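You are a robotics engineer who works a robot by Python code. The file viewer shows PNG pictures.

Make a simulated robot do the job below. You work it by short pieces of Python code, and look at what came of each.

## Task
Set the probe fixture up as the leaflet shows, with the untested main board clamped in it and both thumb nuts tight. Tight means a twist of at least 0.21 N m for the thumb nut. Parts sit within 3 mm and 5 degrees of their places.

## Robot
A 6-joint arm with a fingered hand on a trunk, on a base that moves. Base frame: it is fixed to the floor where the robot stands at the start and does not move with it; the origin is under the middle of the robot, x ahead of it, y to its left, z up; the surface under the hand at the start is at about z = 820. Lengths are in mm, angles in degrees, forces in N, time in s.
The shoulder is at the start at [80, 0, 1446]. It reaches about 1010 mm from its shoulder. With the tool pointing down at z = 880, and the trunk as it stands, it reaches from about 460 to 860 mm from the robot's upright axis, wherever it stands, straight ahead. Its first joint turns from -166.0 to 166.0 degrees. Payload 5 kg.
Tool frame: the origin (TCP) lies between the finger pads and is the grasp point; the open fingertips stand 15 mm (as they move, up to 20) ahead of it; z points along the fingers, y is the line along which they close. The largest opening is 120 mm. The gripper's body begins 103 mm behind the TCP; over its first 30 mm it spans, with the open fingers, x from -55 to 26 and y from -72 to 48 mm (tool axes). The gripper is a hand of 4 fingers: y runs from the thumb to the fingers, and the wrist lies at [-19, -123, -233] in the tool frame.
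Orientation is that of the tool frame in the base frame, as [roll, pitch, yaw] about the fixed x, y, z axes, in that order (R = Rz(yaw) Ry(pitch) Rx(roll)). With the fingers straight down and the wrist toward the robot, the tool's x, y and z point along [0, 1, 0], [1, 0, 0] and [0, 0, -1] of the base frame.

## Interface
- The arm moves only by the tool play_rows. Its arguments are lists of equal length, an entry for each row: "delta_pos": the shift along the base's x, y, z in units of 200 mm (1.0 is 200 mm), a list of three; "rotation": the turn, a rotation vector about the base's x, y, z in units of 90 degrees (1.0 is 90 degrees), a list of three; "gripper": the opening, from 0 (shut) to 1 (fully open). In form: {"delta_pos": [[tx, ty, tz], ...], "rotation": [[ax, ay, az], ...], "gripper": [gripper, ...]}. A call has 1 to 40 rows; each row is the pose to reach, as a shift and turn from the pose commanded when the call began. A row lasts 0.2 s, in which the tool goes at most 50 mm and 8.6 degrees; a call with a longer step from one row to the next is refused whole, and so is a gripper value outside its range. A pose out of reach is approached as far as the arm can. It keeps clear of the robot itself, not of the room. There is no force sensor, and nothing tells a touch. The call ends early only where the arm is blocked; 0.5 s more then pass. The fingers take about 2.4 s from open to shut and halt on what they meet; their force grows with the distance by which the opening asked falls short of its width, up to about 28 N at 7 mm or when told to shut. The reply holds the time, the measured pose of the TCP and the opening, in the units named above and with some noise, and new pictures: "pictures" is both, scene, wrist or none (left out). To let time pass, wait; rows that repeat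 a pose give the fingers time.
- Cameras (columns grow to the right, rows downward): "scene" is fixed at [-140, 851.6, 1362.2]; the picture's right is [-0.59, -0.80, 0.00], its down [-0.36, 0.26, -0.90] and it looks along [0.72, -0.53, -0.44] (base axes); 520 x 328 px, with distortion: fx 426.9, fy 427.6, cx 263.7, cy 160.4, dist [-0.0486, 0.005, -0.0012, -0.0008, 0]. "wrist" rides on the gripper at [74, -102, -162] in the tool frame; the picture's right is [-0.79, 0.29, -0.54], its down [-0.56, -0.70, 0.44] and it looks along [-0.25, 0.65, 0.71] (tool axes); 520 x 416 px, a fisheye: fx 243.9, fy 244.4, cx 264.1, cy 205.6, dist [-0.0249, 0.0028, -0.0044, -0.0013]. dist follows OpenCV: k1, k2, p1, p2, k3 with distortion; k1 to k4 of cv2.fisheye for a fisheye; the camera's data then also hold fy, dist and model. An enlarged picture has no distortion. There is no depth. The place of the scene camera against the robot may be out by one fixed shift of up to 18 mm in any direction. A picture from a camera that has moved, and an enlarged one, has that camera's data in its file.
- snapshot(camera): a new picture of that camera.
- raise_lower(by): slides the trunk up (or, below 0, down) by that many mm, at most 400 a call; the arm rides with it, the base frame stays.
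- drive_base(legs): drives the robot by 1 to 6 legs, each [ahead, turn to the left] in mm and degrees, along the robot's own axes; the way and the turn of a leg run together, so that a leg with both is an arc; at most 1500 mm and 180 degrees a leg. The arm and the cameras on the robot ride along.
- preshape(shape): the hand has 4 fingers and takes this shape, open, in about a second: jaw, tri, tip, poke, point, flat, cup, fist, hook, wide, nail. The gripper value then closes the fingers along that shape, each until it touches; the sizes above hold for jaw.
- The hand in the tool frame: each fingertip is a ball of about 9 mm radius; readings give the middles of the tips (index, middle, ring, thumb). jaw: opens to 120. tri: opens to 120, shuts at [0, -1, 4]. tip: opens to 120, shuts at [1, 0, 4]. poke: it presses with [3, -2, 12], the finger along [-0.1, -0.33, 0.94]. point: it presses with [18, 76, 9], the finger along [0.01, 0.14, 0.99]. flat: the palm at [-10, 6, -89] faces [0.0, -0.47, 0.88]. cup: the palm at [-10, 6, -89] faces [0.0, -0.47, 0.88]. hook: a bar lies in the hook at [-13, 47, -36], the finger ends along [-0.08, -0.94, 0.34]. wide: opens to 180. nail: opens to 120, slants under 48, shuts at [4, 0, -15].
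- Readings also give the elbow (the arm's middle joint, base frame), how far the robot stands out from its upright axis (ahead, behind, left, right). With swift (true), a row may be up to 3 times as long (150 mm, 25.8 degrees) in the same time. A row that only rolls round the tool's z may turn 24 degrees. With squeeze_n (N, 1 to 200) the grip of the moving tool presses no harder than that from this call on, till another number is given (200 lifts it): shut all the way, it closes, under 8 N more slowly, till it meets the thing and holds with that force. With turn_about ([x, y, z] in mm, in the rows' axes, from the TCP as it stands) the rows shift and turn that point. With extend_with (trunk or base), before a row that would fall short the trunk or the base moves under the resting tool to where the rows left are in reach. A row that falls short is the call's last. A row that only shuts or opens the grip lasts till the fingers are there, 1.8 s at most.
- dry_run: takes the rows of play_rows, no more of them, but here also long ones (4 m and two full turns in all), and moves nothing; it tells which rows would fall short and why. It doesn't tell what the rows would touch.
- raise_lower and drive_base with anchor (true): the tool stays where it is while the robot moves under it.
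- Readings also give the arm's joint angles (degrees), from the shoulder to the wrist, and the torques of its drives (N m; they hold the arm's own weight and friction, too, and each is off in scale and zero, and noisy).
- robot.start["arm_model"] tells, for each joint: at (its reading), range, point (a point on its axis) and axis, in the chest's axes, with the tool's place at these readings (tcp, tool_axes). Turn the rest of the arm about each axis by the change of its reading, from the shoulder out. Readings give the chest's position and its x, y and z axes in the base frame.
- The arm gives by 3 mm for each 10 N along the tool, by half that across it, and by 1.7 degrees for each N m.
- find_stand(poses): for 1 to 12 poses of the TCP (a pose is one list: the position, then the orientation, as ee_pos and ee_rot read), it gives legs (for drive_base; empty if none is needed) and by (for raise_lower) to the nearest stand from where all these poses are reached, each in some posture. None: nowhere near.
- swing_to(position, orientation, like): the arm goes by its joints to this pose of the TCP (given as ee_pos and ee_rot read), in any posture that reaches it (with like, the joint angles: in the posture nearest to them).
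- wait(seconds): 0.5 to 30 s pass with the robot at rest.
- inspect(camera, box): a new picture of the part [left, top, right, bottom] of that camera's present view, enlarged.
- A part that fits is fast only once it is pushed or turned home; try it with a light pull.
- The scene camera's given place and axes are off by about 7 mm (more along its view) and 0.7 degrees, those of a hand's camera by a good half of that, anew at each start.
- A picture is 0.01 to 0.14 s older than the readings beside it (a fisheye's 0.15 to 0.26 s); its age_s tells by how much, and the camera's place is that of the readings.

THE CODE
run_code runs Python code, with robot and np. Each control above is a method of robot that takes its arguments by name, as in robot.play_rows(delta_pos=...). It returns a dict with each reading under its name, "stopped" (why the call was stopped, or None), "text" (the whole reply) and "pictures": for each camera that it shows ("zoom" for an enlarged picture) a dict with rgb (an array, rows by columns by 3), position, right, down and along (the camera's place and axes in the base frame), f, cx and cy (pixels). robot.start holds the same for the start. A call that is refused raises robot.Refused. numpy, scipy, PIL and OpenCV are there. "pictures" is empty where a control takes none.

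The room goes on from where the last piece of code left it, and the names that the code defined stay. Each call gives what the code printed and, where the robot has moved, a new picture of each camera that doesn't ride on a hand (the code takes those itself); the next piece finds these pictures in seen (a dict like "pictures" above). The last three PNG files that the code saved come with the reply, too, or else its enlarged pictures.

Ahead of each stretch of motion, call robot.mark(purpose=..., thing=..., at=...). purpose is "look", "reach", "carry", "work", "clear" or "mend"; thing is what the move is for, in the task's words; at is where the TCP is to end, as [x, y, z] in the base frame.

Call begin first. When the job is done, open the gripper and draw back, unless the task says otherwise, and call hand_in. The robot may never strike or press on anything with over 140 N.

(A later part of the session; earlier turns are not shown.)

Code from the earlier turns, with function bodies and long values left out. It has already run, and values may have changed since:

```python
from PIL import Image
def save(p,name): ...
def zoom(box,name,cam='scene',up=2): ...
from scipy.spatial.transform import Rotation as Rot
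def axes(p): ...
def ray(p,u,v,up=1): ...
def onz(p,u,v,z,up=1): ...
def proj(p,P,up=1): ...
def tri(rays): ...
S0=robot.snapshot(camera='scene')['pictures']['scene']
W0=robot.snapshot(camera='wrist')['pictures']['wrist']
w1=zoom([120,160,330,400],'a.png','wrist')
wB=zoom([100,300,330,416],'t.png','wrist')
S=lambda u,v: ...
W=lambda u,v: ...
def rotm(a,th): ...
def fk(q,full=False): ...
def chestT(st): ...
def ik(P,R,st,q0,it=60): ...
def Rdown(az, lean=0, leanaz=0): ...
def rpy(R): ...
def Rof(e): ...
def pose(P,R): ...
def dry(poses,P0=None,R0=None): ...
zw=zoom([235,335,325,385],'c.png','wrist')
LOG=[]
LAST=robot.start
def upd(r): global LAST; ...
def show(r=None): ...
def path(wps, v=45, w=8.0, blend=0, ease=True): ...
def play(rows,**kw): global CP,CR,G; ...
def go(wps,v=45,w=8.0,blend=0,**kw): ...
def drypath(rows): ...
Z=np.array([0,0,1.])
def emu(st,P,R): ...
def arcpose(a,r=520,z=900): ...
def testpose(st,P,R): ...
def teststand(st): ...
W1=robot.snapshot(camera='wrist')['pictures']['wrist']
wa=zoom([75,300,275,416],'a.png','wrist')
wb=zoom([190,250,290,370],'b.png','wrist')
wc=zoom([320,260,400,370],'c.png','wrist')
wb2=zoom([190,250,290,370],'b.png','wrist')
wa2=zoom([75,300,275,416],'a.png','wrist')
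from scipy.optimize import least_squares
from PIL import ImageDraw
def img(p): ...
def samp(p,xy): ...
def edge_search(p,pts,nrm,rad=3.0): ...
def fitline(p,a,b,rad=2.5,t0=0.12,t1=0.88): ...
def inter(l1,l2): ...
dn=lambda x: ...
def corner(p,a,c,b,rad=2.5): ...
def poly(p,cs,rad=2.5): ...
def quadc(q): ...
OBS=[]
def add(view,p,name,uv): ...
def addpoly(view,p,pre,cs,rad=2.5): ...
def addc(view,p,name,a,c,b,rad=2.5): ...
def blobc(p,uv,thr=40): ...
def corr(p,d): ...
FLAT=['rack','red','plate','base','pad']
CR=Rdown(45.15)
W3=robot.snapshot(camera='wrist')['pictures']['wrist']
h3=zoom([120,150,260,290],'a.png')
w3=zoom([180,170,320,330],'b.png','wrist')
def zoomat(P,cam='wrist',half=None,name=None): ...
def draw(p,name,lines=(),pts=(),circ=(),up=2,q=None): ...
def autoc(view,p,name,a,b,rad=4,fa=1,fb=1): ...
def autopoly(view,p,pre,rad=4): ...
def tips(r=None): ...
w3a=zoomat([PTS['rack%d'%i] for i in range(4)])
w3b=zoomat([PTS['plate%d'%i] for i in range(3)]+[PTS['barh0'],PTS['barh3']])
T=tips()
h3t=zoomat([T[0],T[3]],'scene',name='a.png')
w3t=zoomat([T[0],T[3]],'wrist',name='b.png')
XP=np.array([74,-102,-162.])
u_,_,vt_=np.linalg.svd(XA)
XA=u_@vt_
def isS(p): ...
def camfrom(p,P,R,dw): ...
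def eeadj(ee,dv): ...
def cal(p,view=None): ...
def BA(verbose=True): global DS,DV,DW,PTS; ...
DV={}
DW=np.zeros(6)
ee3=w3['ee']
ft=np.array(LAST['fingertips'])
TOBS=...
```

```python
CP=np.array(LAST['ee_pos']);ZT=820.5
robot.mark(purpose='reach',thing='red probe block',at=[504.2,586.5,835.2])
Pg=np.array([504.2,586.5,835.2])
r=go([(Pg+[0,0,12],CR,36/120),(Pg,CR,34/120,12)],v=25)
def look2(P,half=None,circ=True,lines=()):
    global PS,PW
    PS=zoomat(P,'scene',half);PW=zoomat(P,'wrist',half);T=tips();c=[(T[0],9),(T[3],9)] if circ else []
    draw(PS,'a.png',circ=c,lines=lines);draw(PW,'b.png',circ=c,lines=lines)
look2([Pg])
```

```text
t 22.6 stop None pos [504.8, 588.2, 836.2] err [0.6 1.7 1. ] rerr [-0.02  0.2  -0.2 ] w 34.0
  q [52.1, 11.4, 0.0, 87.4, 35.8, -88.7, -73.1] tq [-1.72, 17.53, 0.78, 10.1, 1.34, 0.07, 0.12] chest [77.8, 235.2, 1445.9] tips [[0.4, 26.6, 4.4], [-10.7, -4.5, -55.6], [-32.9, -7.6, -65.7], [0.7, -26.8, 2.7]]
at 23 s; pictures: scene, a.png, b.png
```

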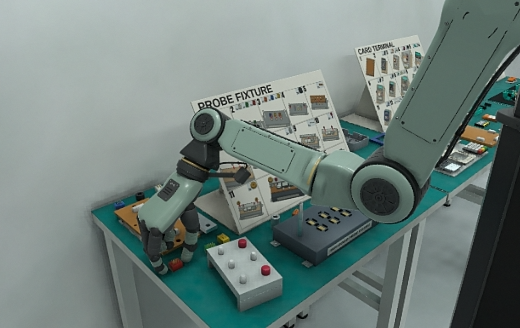

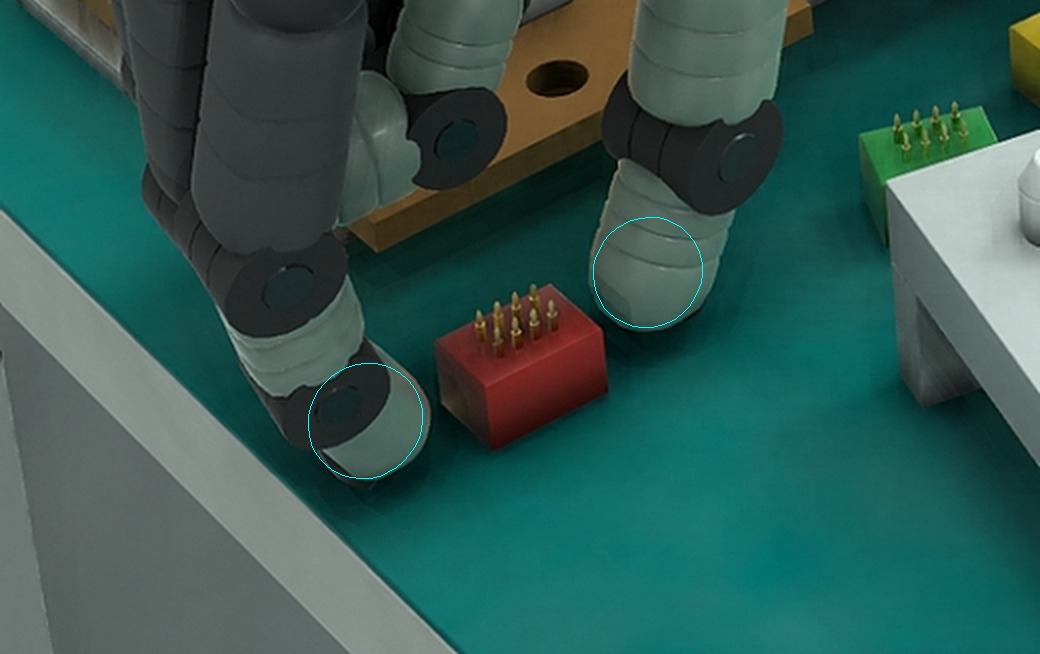

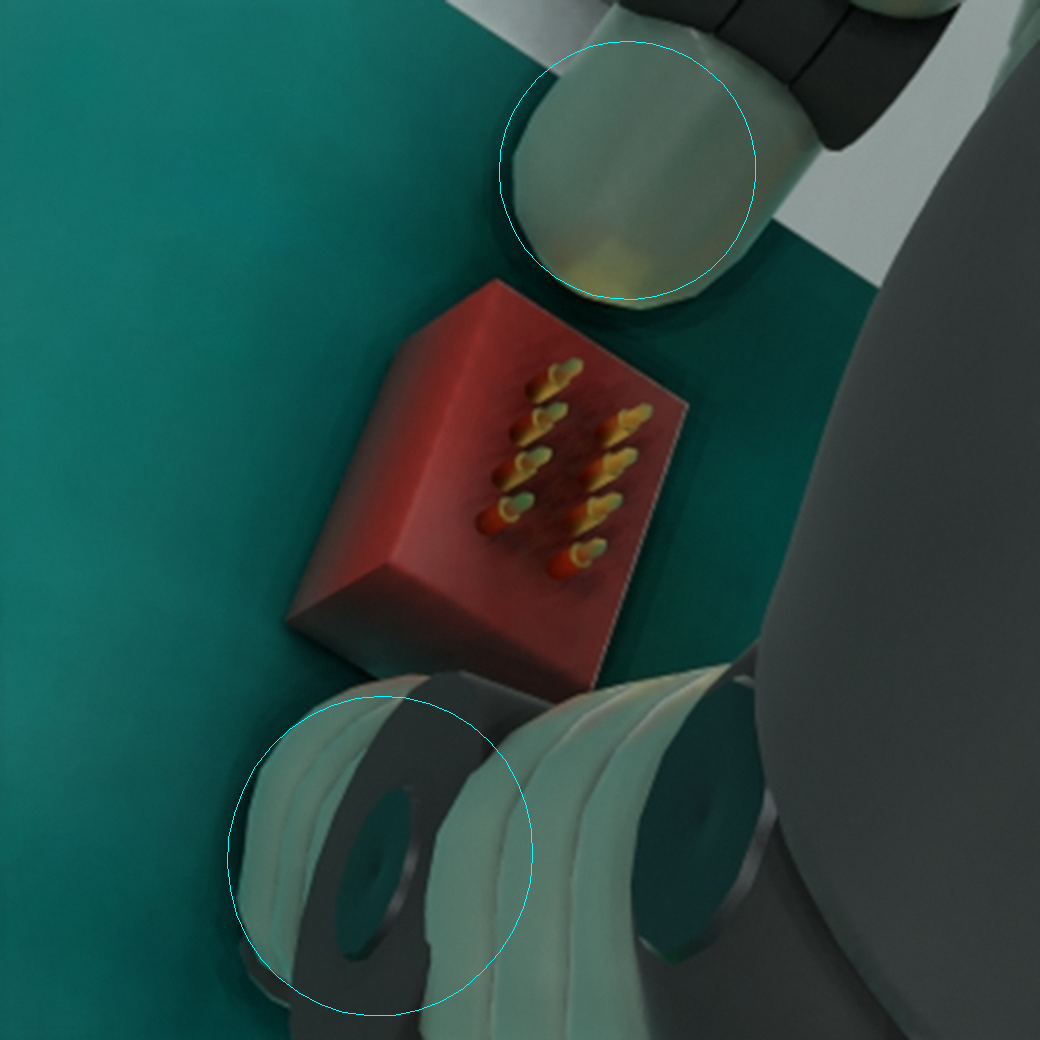

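```python
def seg(a,b,n=None,m=0.06):
    a=np.array(a,float);b=np.array(b,float);n=n or max(6,int(np.linalg.norm(b-a)/0.8));return a+np.linspace(m,1-m,n)[:,None]*(b-a)
def boxE(sx,sy,z0,z1,cx=0,cy=0,top_only=False):
    # returns edges as (points, [normals of the two faces])
    E=[];c=[(1,1),(-1,1),(-1,-1),(1,-1)];N=[(0,1,0),(-1,0,0),(0,-1,0),(1,0,0)]
    P=lambda i,z:(cx+c[i%4][0]*sx/2,cy+c[i%4][1]*sy/2,z)
    for i in range(4):
        E.append((seg(P(i,z1),P(i+1,z1)),[N[i],(0,0,1)]))
        if not top_only:
            E.append((seg(P(i,z0),P(i+1,z0)),[N[i],(0,0,-1)]));E.append((seg(P(i,z0),P(i,z1)),[N[i],N[i-1]]))
    return E
def boxM(E):
    def m(cam):
        return [P for P,Ns in E if any(np.dot(cam-P[len(P)//2],n)>0 for n in Ns)]
    return m
def circ(r,z,a0=0,a1=360,cx=0,cy=0,n=None):
    t=np.radians(np.linspace(a0,a1,n or max(10,int(abs(a1-a0)/360*2*np.pi*r/0.7))));return np.c_[cx+r*np.cos(t),cy+r*np.sin(t),np.full(len(t),z)]
def cylM(r,z0,z1,hole=None,top=True,bottom=True,cx=0,cy=0,sides=True):
    def m(cam):
        a=np.degrees(np.arctan2(cam[1]-cy,cam[0]-cx));h=np.degrees(np.arccos(min(1,r/np.hypot(cam[0]-cx,cam[1]-cy))));L=[]
        if top: L.append(circ(r,z1,cx=cx,cy=cy))
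        if hole: L.append(circ(hole,z1,cx=cx,cy=cy))
        if bottom: L.append(circ(r,z0,a-h,a+h,cx,cy))
        if sides:
            for s in (-1,1):
                b=np.radians(a+s*h);L.append(seg((cx+r*np.cos(b),cy+r*np.sin(b),z0),(cx+r*np.cos(b),cy+r*np.sin(b),z1)))
        return L
    return m
def join(*ms): return lambda cam:[L for m in ms for L in m(cam)]
def Rz(a): return rotm(Z,np.radians(a))
def wl(model,P,R,q): return [L@R.T+P for L in model(R.T@(q['position']-P))]
def fit(model,P,R,pics,sig=(3,3,3,5,5,5),rads=(8,5,3,2,1.5),mask=None,minst=5,verb=True,cams=None):
    P=np.array(P,float);x=np.zeros(6);sig=np.array(sig,float);qs=cams or [cal(p) for p in pics]
    ps=lambda x:(P+x[:3],Rot.from_rotvec(np.radians(x[3:])).as_matrix()@R)
    for rad in rads:
        D=[];Pc,Rc=ps(x)
        for p,q in zip(pics,qs):
            Ls=model(Rc.T@(q['position']-Pc));M=np.vstack(Ls);uv=[proj(q,L@Rc.T+Pc) for L in Ls];t=np.vstack([np.gradient(u,axis=0) for u in uv]);uv=np.vstack(uv)
            t/=np.linalg.norm(t,axis=1)[:,None]+1e-9;n=np.c_[-t[:,1],t[:,0]];H,Wd=p['rgb'].shape[:2]
            e,st=edge_search(p,uv,n,rad);ok=(st>minst)&(uv[:,0]>3)&(uv[:,1]>3)&(uv[:,0]<Wd-4)&(uv[:,1]<H-4)
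            if mask is not None: ok&=mask(p,e,n)
            D.append((q,M[ok],e[ok],n[ok],np.sqrt(np.minimum(st[ok],25)/25)))
        def res(x):
            Pc,Rc=ps(x);return np.concatenate([w*np.sum((proj(q,M@Rc.T+Pc)-e)*n,1) if len(M) else np.zeros(0) for q,M,e,n,w in D])
        for k in range(4):
            r0=res(x);J=np.array([(res(x+1e-3*np.eye(6)[i])-r0)/1e-3 for i in range(6)]).T;c=max(0.6,rad/3);w=1/(1+(r0/c)**2)**2/4
            Hh=J.T@(J*w[:,None])+np.diag(1/sig**2);x=x-np.linalg.solve(Hh,J.T@(w*r0)+x/sig**2)
    r0=res(x)
    if verb: print('fit d',x,'sd',np.sqrt(np.diag(np.linalg.inv(Hh))),'n',[len(d[1]) for d in D],'inl',round(float(np.mean(np.abs(r0)<0.8)),2))
    return ps(x)
def ov(pics,items,names=('a.png','b.png','c.png'),**kw):
    for p,nm in zip(pics,names): q=cal(p);draw(p,nm,lines=[L for m,P,R in items for L in wl(m,P,R,q)],**kw)
def colmask(col,tol=0.16):
    col=np.array(col,float);col/=np.linalg.norm(col)
    def f(p,e,n):
        ok=np.zeros(len(e),bool)
        for s in (-2,2):
            c=samp(p,e+s*n);ok|=np.linalg.norm(c/(np.linalg.norm(c,axis=1)[:,None]+1e-6)-col,axis=1)<tol
        return ok
    return f
def yaw(R): return np.degrees(np.arctan2(R[1,0],R[0,0]))
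def tilt(R): return R[:2,2]*57.3
BLK=boxM(boxE(22,16,0,14))
P0=np.array([504.2,586.3,820.1]);R0=Rz(95.4)
Pa,Ra=fit(BLK,P0,R0,[PS],sig=(3,3,.01,.01,.01,3));Pb,Rb=fit(BLK,P0,R0,[PW],sig=(3,3,.01,.01,.01,3),rads=(14,8,5,3,2));Pb,Rb=fit(BLK,Pb,Rb,[PW]);Pc,Rc=fit(BLK,Pb,Rb,[PW,PS]);print(Pa,Pb,Pc)
ov([PS,PW],[(BLK,Pc,Rc)])
```

```text
fit d [ 0.12  0.04 -0.    0.   -0.   -0.63] sd [0.17 0.1  0.01 0.01 0.01 0.82] n [192] inl 0.85
fit d [ 1.3   2.43 -0.   -0.   -0.   -0.38] sd [0.04 0.06 0.01 0.01 0.01 0.28] n [169] inl 0.87
fit d [ 0.28  0.45 -0.65  0.02 -0.25 -0.04] sd [0.21 0.46 0.61 0.55 0.5  0.3 ] n [170] inl 0.89
fit d [ 0.04  0.1  -0.13  0.06  0.06  0.01] sd [0.1  0.15 0.18 0.48 0.46 0.29] n [170, 92] inl 0.82
[504.32 586.34 820.1 ] [505.78 589.18 819.45] [505.82 589.28 819.32]
at 23 s; pictures: a.png, b.png
```

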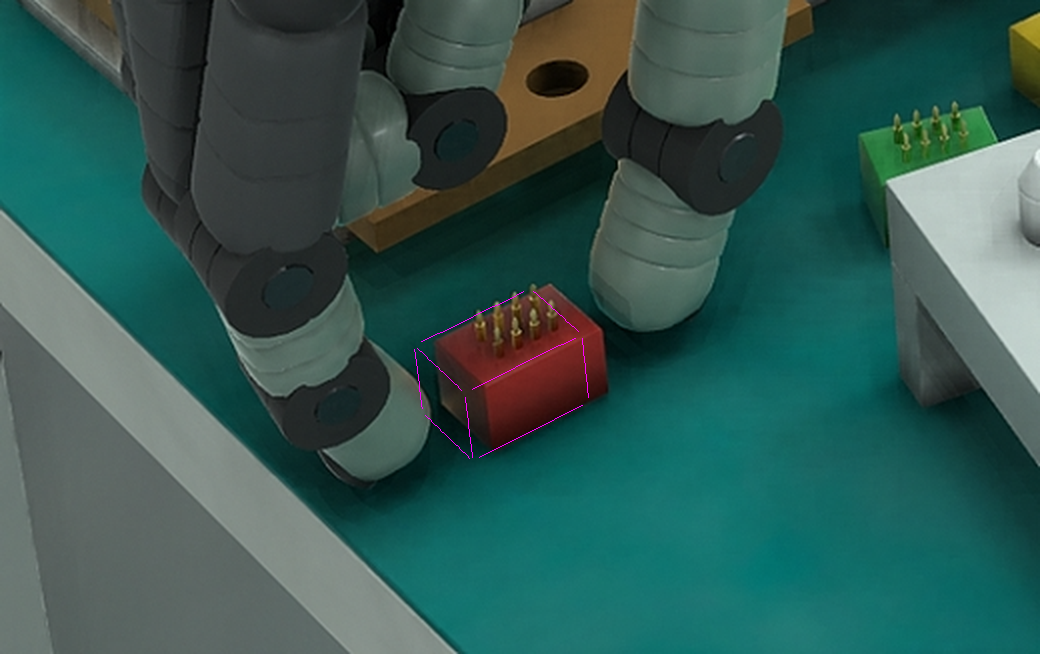

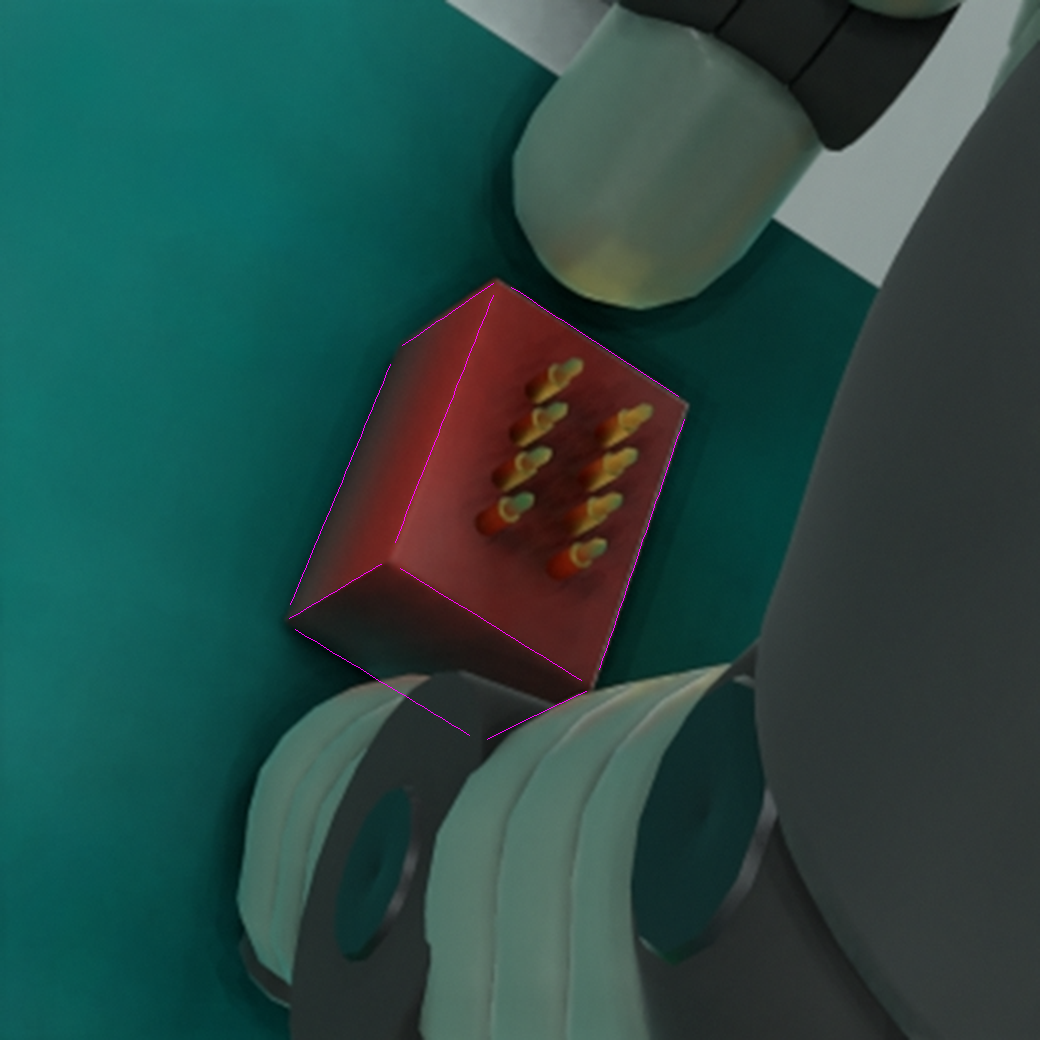

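```python
w4=PW;w4a=zoomat([PTS['rack0'],PTS['rack3'],PTS['plate2'],PTS['barh3']]);draw(w4a,'c.png',pts=list(PTS.values()))
print([ (p['position']) for p in (w3,w4)])
r=play([(CP,CR,0.0)],squeeze_n=10)
look2([Pg])
```

```text
[array([ 442. ,  477.3, 1034.3]), array([443.7, 479.3, 998.2])]
t 23.9 stop None pos [504.5, 588.4, 836.3] err [0.3 1.9 1.1] rerr [ 0.08  0.21 -0.2 ] w 17.3
  q [52.1, 11.4, 0.0, 87.4, 35.9, -88.7, -73.1] tq [-1.53, 17.06, 0.62, 9.71, 0.98, 0.13, 0.08] chest [77.8, 235.4, 1445.9] tips [[1.7, 16.2, 5.6], [-10.7, -4.3, -59.0], [-32.9, -8.2, -67.5], [-0.1, -19.2, 2.8]]
at 24 s; pictures: scene, c.png, a.png, b.png
```

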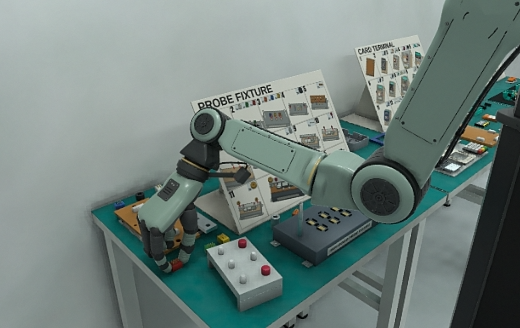

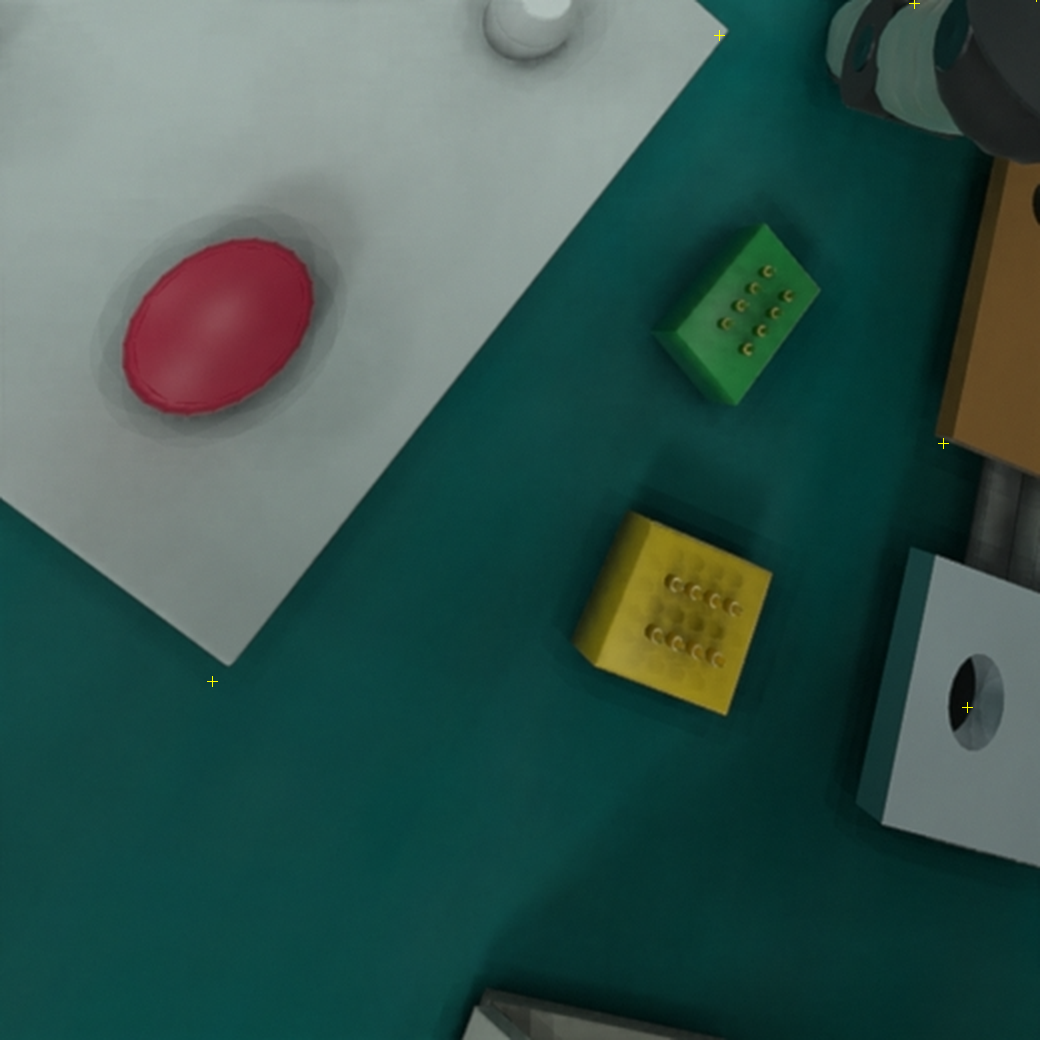

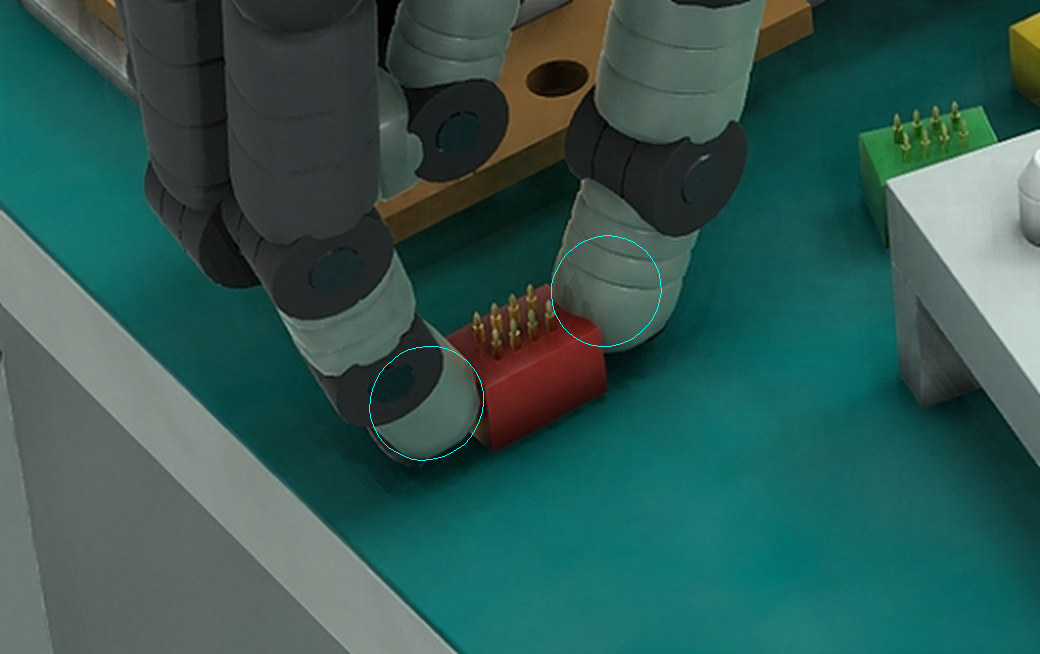

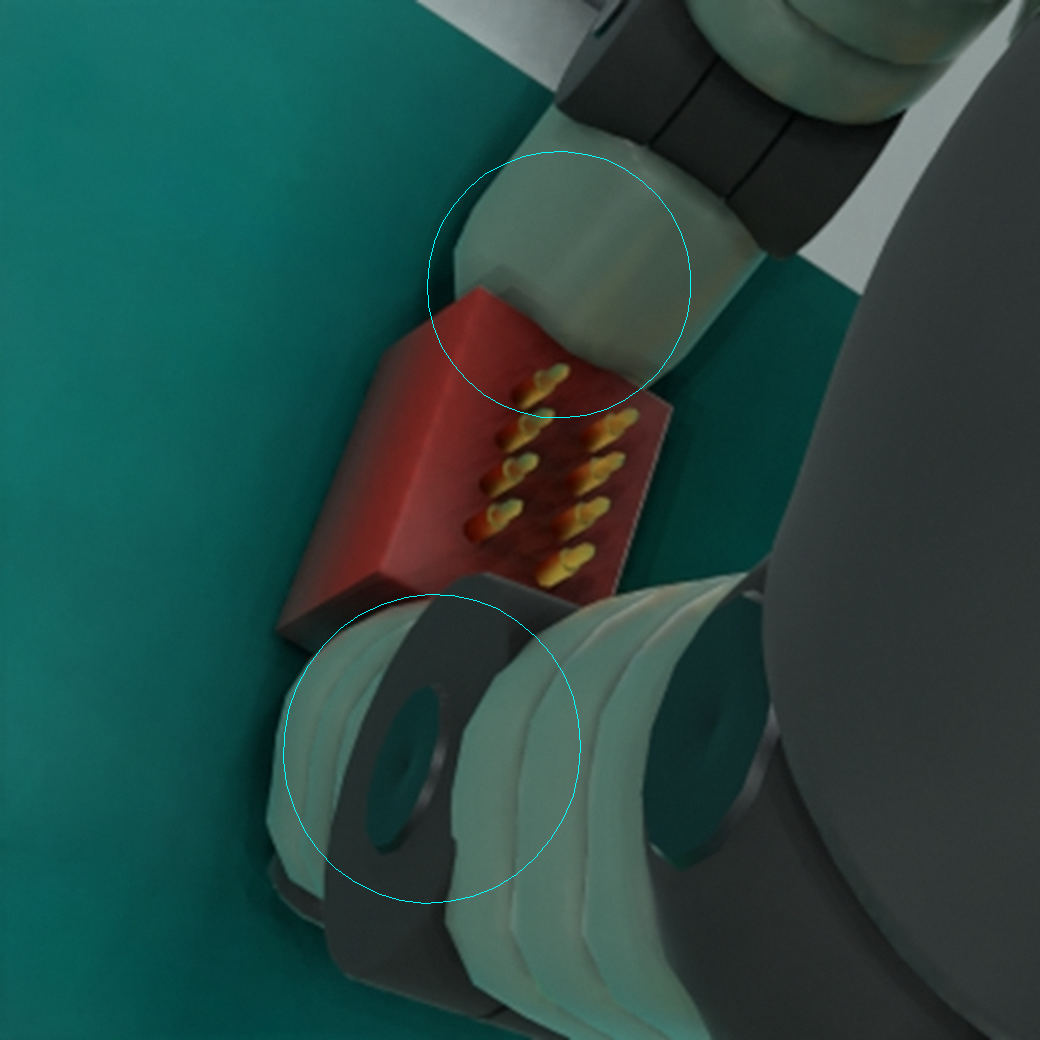

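```python
w5=PW;inh0=fit(BLK,Pb,Rb,[PW],sig=(2,2,.5,5,5,5),mask=colmask((110,40,40),0.25))
pc=np.mean([PTS['pad1'],PTS['pad4']],0);A0=np.degrees(np.arctan2(*(PTS['base1']-PTS['base2'])[1::-1]))-90;print(pc,A0)
U=Rz(A0)[:,0];V=Rz(A0)[:,1];FC=pc.copy();RF=Rz(A0)
def F(u,v,z=0): return FC+u*U+v*V+z*Z
tgt=F(14,40,15.5+12)
robot.mark(purpose='carry',thing='red probe block',at=list(F(14,40,15.5)))
rows=path([(CP+[0,0,45],CR,0,25),((495,540,950),Rdown(80),0),((450,370,965),Rdown(20),0),(F(14,40,95),Rdown(A0),0),(tgt,Rdown(A0),0,30)],blend=0.7);print(len(rows),drypath(rows))
r=play(rows)
look2([F(14,40,12)])
w6a=zoomat([F(u,v) for u in(-30,30) for v in (-55,55)],name='c.png')
```

```text
fit d [-1.24 -1.14 -0.08 -1.9   1.01  1.55] sd [0.26 0.42 0.49 0.83 0.9  0.36] n [65] inl 0.89
[415.13 262.82 854.86] 5.814293483404256
17 every row is in reach
t 27.8 stop None pos [424.7, 304.4, 880.1] err [-0.3   0.37 -2.26] rerr [ 0.21 -0.08 -0.01] w 16.1
  q [82.8, -24.3, 0.0, 130.0, 10.9, -70.2, -17.2] tq [-1.56, 3.43, 0.77, 11.45, 0.61, 1.15, 0.13] chest [77.9, 235.4, 1445.9] tips [[1.7, 16.2, 5.6], [-10.6, -1.9, -69.0], [-33.1, -5.0, -78.1], [0.3, -19.0, 3.7]]
at 28 s; pictures: scene, a.png, b.png, c.png
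```

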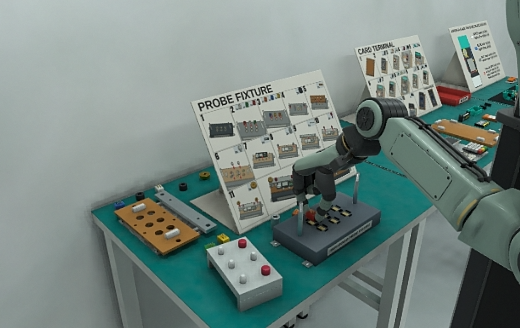

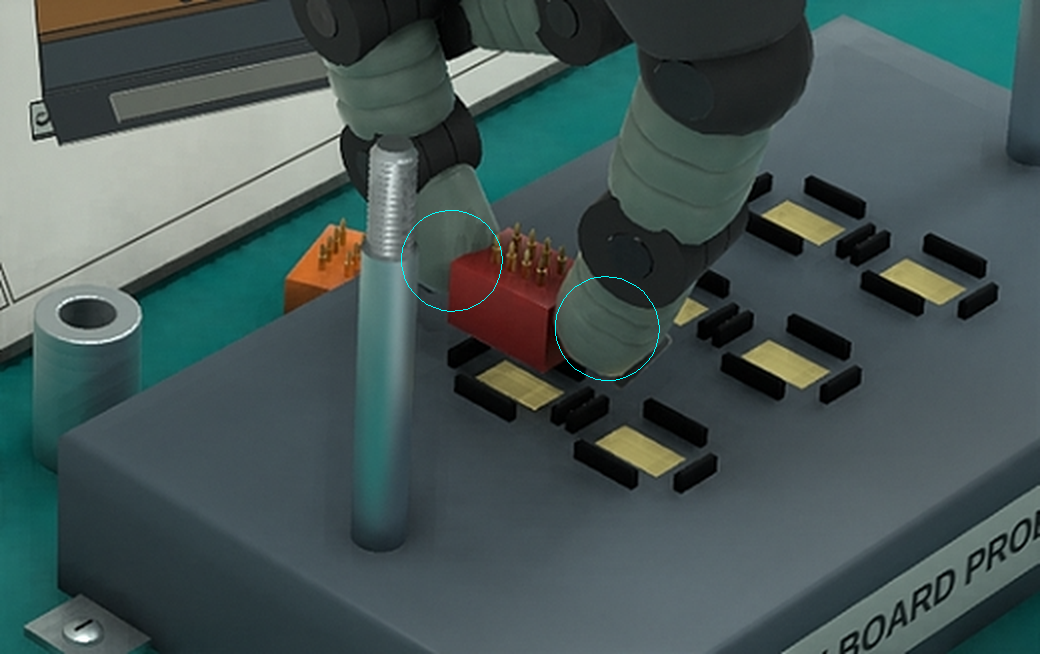

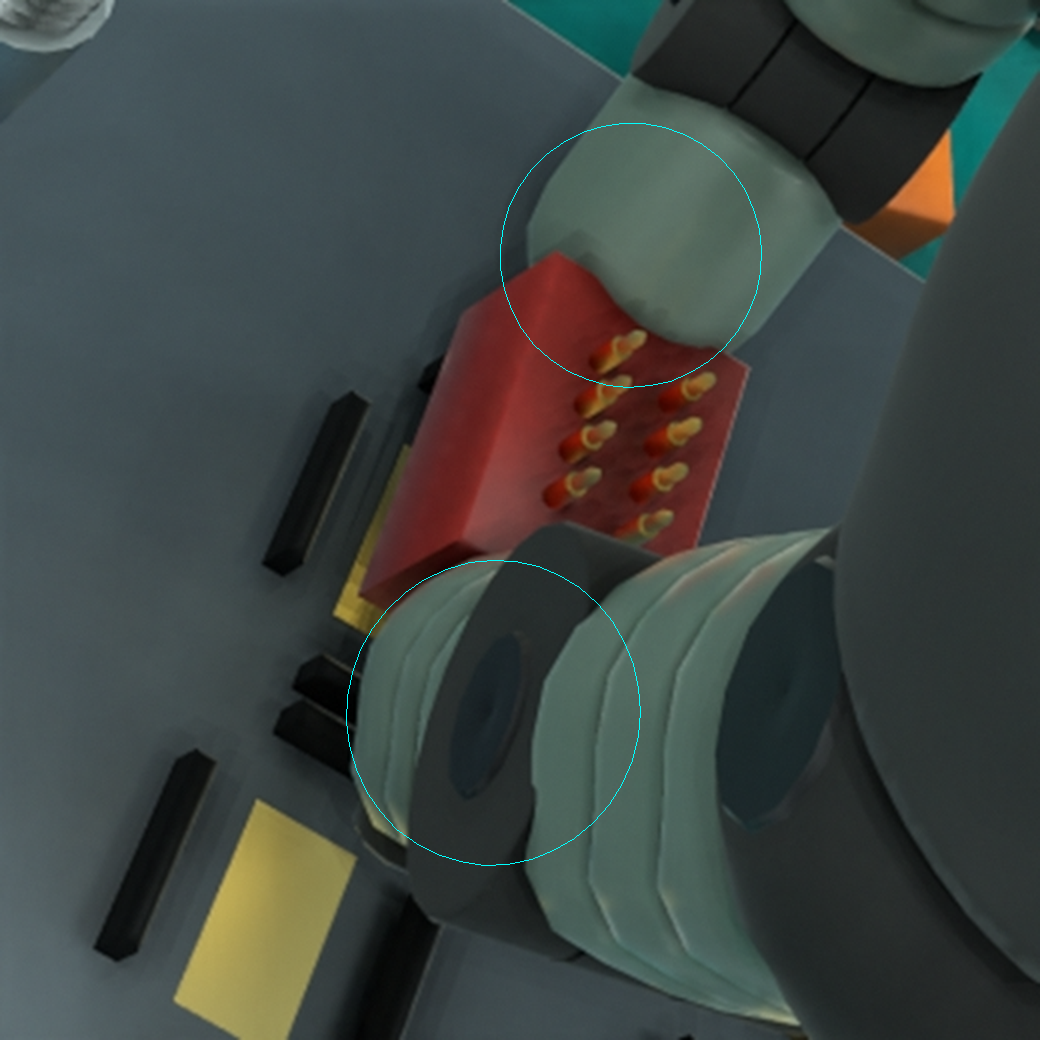

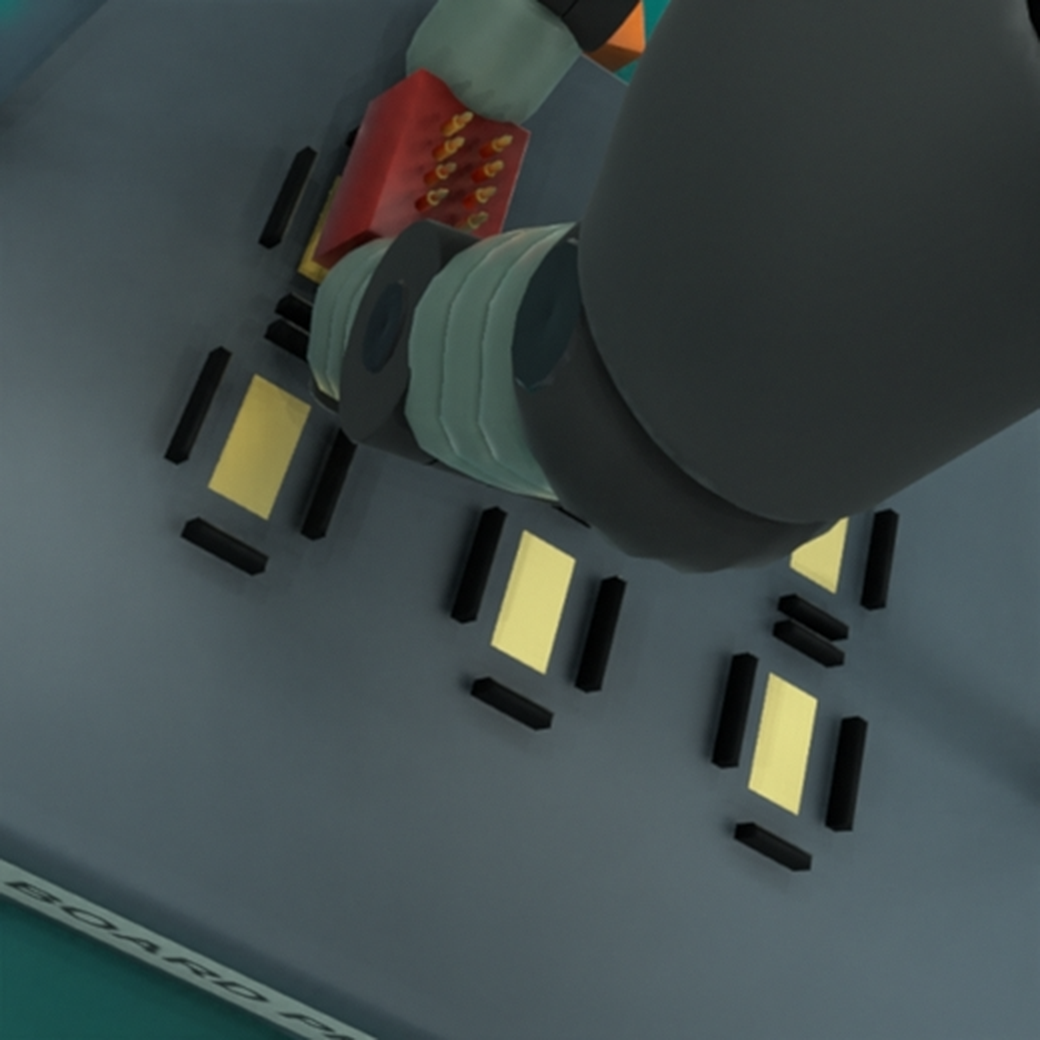

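```python
import inspect as _i
for n,cs in (('pad3',[(255,374),(310,406),(268,519),(209,486)]),('pad4',[(524,530),(575,559),(545,674),(492,644)]),('pad5',[(770,673),(817,700),(798,814),(749,787)])):
    add('W6',w6a,n,quadc(poly(w6a,cs)))
addc('W4',w4a,'rack3',(5,500),(230,666),(728,30));addc('W4',w4a,'rack0',(230,666),(728,30),(698,2));add('W4',w4a,'barh3',dn((976,702)));addc('W4',w4a,'plate2',(1005,175),(950,441),(1038,473),2)
addc('W4',w4,'red3',(392,561),(497,279),(689,404),2);addc('W4',w4,'red0',(497,279),(689,404),(597,685),2);addc('W4',w4,'red2',(497,279),(392,561),(585,685),2)
w6b=zoomat([PTS['postL'],PTS['base1'],F(60,110)],name='a.png')
w6c=zoomat([F(0,-95,0),PTS['base2'],F(0,-95,77)],name='b.png')
draw(w6b,'a.png',pts=list(PTS.values()));draw(w6c,'b.png',pts=list(PTS.values()))
s4=zoomat([F(0,-95,0),F(0,-95,77)],'scene',name='c.png')
```

```text
W4 rack3 moved 0.68
W4 rack0 moved 0.16
W4 plate2 moved 0.7
W4 red3 moved 0.83
W4 red0 moved 0.22
W4 red2 moved 1.06
at 28 s; pictures: a.png, b.png, c.png
```

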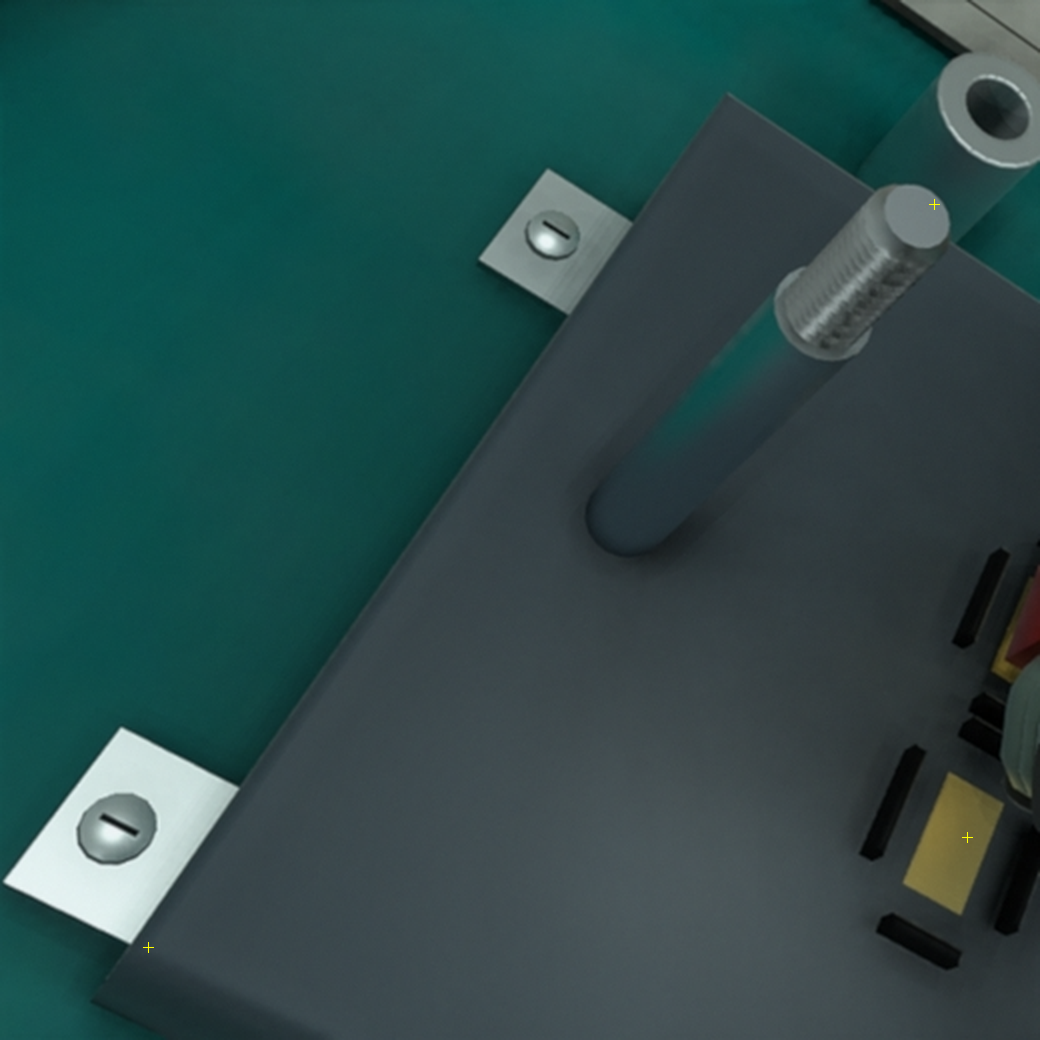

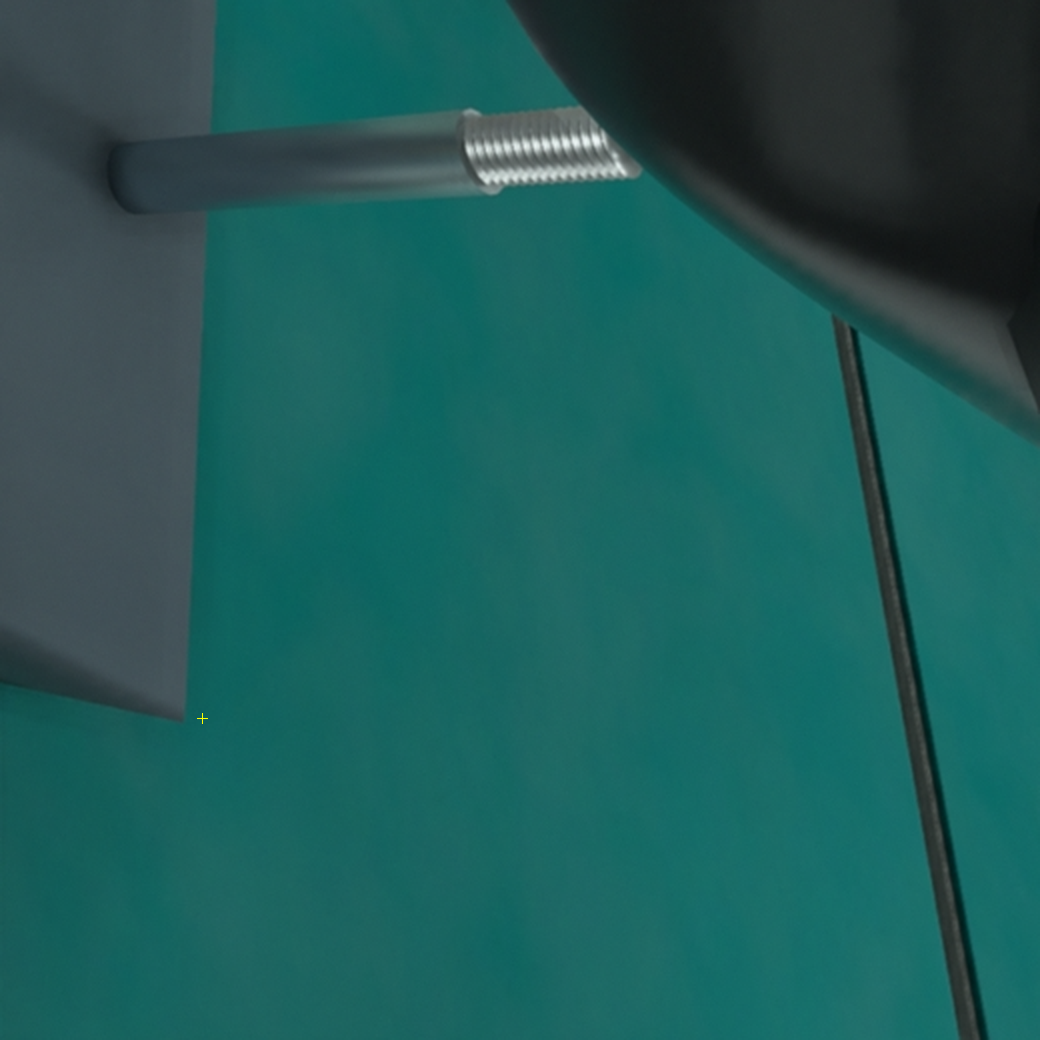

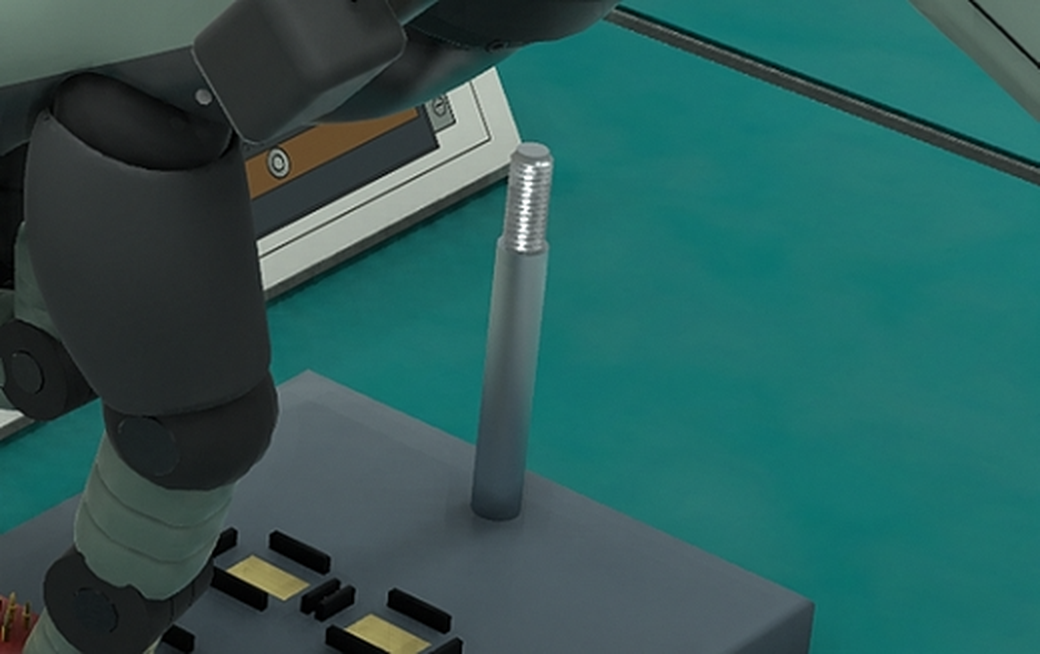

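```python
addc('W6',w6b,'base0',(400,552),(728,94),(865,186));add('W6',w6b,'postL',dn((917,216)))
addc('W6',w6c,'base2',(20,635),(184,720),(204,300),2)
OBS[:]=[o for o in OBS if o[2]!='base1' and not (o[0]=='S' and o[2] in('base0','base3'))]
addc('S',PS,'base0',(58,585),(60,435),(340,290),2);addc('S',s4,'base3',(280,390),(309,370),(465,437),2)
SV=np.array([1.1,1.1,1.1,.13,.13,.13])
DIST=[('pad3','pad5',80),('plate0','plate3',210),('plate1','plate2',210),('rack0','rack1',140),('rack2','rack3',140)]
def BA(verbose=True):
    global DS,DW,DV,PTS
    views=sorted({o[0] for o in OBS if o[0]!='S'});names=sorted({o[2] for o in OBS});names=[n for n in names if len({o[0] for o in OBS if o[2]==n})>1]
    obs=[o for o in OBS if o[2] in names];P0=np.array([PTS[n] if n in PTS else tri([ray(cal(o[1]),*o[3]) for o in obs if o[2]==n])[0] for n in names])
    groups={}
    for o in obs: groups.setdefault((o[0],id(o[1])),[]).append(o)
    GI=[(v,os[0][1],[names.index(o[2]) for o in os],np.array([o[3] for o in os]),os) for (v,_),os in groups.items()]
    nv=len(views);fl=[[i for i,n in enumerate(names) if n.startswith(f) or (f=='base' and n.startswith('pad'))] for f in FLAT if f!='pad']
    def res(x,det=False):
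        ds,dw=x[:6],x[6:12];dv=x[12:12+6*nv].reshape(-1,6);P=x[12+6*nv:].reshape(-1,3);r=[];info=[]
        for v,p,ix,uv,os in GI:
            q=corr(p,ds) if v=='S' else camfrom(p,*eeadj(p['ee'],dv[views.index(v)]),dw)
            e=proj(q,P[ix])-uv;r.append(e.ravel()/(0.5 if v=='S' else 0.6))
            if det: info+=[(v,o[2],x_) for o,x_ in zip(os,e)]
        for v,p,ee,t,uv,sg in TOBS:
            Pe,Re=eeadj(ee,dv[views.index(v)]) if v in views else ee
            q=corr(p,ds) if isS(p) else camfrom(p,Pe,Re,dw);e=proj(q,Pe+Re@t)[0]-uv;r.append(e/sg)
            if det: info.append((v,'tip',e))
        r+=[ds/[10,10,12,.7,.7,.7],dw/[4,4,5,.4,.4,.4],(dv/SV).ravel()]
        r.append([(np.linalg.norm(P[names.index(a)]-P[names.index(b)])-d)/0.3 for a,b,d in DIST])
        for f in fl:
            if f: r.append((P[f,2]-P[f,2].mean())/0.1)
        return info if det else np.concatenate(r)
    s=least_squares(res,np.r_[DS,DW,np.concatenate([DV.get(v,np.zeros(6)) for v in views]),P0.ravel()],loss='soft_l1',x_scale='jac',max_nfev=30);x=s.x
    DS,DW=x[:6],x[6:12];DV=dict(zip(views,x[12:12+6*nv].reshape(-1,6)));PTS=dict(zip(names,x[12+6*nv:].reshape(-1,3)))
    C=np.linalg.pinv(s.jac.T@s.jac);sd=np.sqrt(np.diag(C))
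    print('cost',s.cost,'DS',DS,sd[:6]);print('DW',DW,sd[6:12])
    for v in views: print(v,DV[v])
    if verbose:
        for i,n in enumerate(names): print(n,PTS[n],sd[12+6*nv+3*i:15+6*nv+3*i])
    info=res(x,True);print('rms',np.sqrt(np.mean([e@e for _,n,e in info if n!='tip'])),[(v,n,e.round(1)) for v,n,e in info if np.linalg.norm(e)>1.2 or n=='tip'])
TOBS+=[('W4',w4,w4['ee'],np.array([0.4,26.6,4.4]),dn((634,184)),5)]
BA()
for v,i in (('W0',0),('W1',1),('W2',2),('W3',3),('W4',4),('W6',6)):
    c,cr,P,R=LOG[i];Pt,Rt=eeadj((P,R),DV[v]);print(v,'true-cmd',Pt-c,Rot.from_matrix(Rt@cr.T).as_rotvec(degrees=True),'read-cmd',P-c)
```

```text
W6 base0 moved 1.87
W6 base2 moved 0.51
S base0 moved 1.18
S base3 moved 0.64
cost 36.261553943914265 DS [ -1.78 -11.45  18.15   0.7    0.22   0.32] [2.57 1.6  1.48 0.1  0.19 0.13]
DW [-1.08 -4.48 -9.26  0.18  0.19  0.06] [0.72 0.63 0.8  0.14 0.14 0.17]
W0 [-0.02 -0.68 -0.93 -0.12 -0.01 -0.02]
W1 [ 0.12  0.26 -0.03  0.07 -0.02  0.04]
W2 [-0.3  -0.41 -0.34 -0.   -0.03 -0.07]
W3 [ 0.41  0.83  0.71 -0.04  0.05 -0.17]
W4 [-0.51 -0.6  -0.67 -0.01 -0.04  0.1 ]
W6 [0.16 0.76 2.28 0.07 0.02 0.08]
barh0 [749.83 499.74 841.53] [1.12 1.27 1.21]
barh3 [567.21 477.1  841.63] [0.77 0.79 1.07]
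base0 [463.34 380.88 854.73] [0.96 0.82 1.24]
base2 [366.87 150.4  854.78] [1.56 1.27 1.24]
base3 [485.2  162.47 854.75] [1.59 1.19 1.24]
black2 [773.96 431.64 836.37] [2.69 1.72 2.01]
leafb [707.39 449.35 823.91] [2.12 1.43 1.84]
nut [791.12 358.05 836.37] [5.69 3.21 3.68]
pad1 [429.36 265.98 854.79] [1.21 0.97 1.24]
pad2 [433.47 226.18 854.79] [1.33 1.04 1.24]
pad3 [397.42 303.   854.8 ] [1.09 0.93 1.24]
pad4 [401.49 263.14 854.79] [1.2  0.97 1.24]
pad5 [405.57 223.27 854.8 ] [1.33 1.02 1.24]
plate0 [747.98 621.58 839.57] [0.81 1.29 1.03]
plate1 [758.99 532.03 839.57] [0.75 1.31 1.03]
plate2 [550.51 506.14 839.51] [0.7  0.76 1.03]
plate3 [539.57 595.73 839.57] [0.74 0.76 1.03]
postL [406.06 356.28 932.51] [0.96 0.84 1.13]
rack0 [472.21 534.72 861.58] [0.67 0.71 0.98]
rack1 [333.26 551.92 861.6 ] [0.67 0.87 0.98]
rack2 [323.01 468.48 861.57] [0.73 0.92 0.98]
rack3 [461.94 451.44 861.57] [0.75 0.71 0.98]
red0 [510.54 598.76 835.48] [0.68 0.72 0.97]
red1 [512.53 576.76 835.46] [0.68 0.73 0.98]
red2 [496.76 575.65 835.54] [0.67 0.72 0.97]
red3 [494.57 597.27 835.5 ] [0.68 0.71 0.97]
rms 0.5100123977788905 [('W0', 'plate3', array([-0.6,  1.2])), ('W1', 'red2', array([-0.1, -1.5])), ('W2', 'red2', array([-0.3, -1.6])), ('W0', 'base3', array([-0.1,  1.8])), ('W4', 'plate2', array([ 0.4, -1.5])), ('W4', 'red2', array([-1.3,  0.5])), ('S', 'base0', array([ 0.3, -1.2])), ('W3', 'tip', array([ 0.1, -3.1])), ('W3', 'tip', array([-1.2,  0.4])), ('W3', 'tip', array([-1.7,  3.4])), ('W4', 'tip', array([-0.9, -2.3]))]
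W0 true-cmd [ 0.18 -0.28 -0.73] [-0.12  0.09 -0.02] read-cmd [0.2 0.4 0.2]
W1 true-cmd [ 0.22 -1.04  0.57] [ 0.14  0.05 -0.06] read-cmd [ 0.1 -1.3  0.6]
W2 true-cmd [-0.7  -2.31  0.06] [0.28 0.11 0.23] read-cmd [-0.4 -1.9  0.4]
W3 true-cmd [-1.19 -1.77  0.91] [-0.05  0.15 -0.17] read-cmd [-1.6 -2.6  0.2]
W4 true-cmd [0.09 1.1  0.33] [-0.03  0.16 -0.1 ] read-cmd [0.6 1.7 1. ]
W6 true-cmd [-0.14  1.13  0.01] [ 0.28 -0.06  0.07] read-cmd [-0.3   0.37 -2.26]
at 28 s; pictures: none, as the robot has not moved
```

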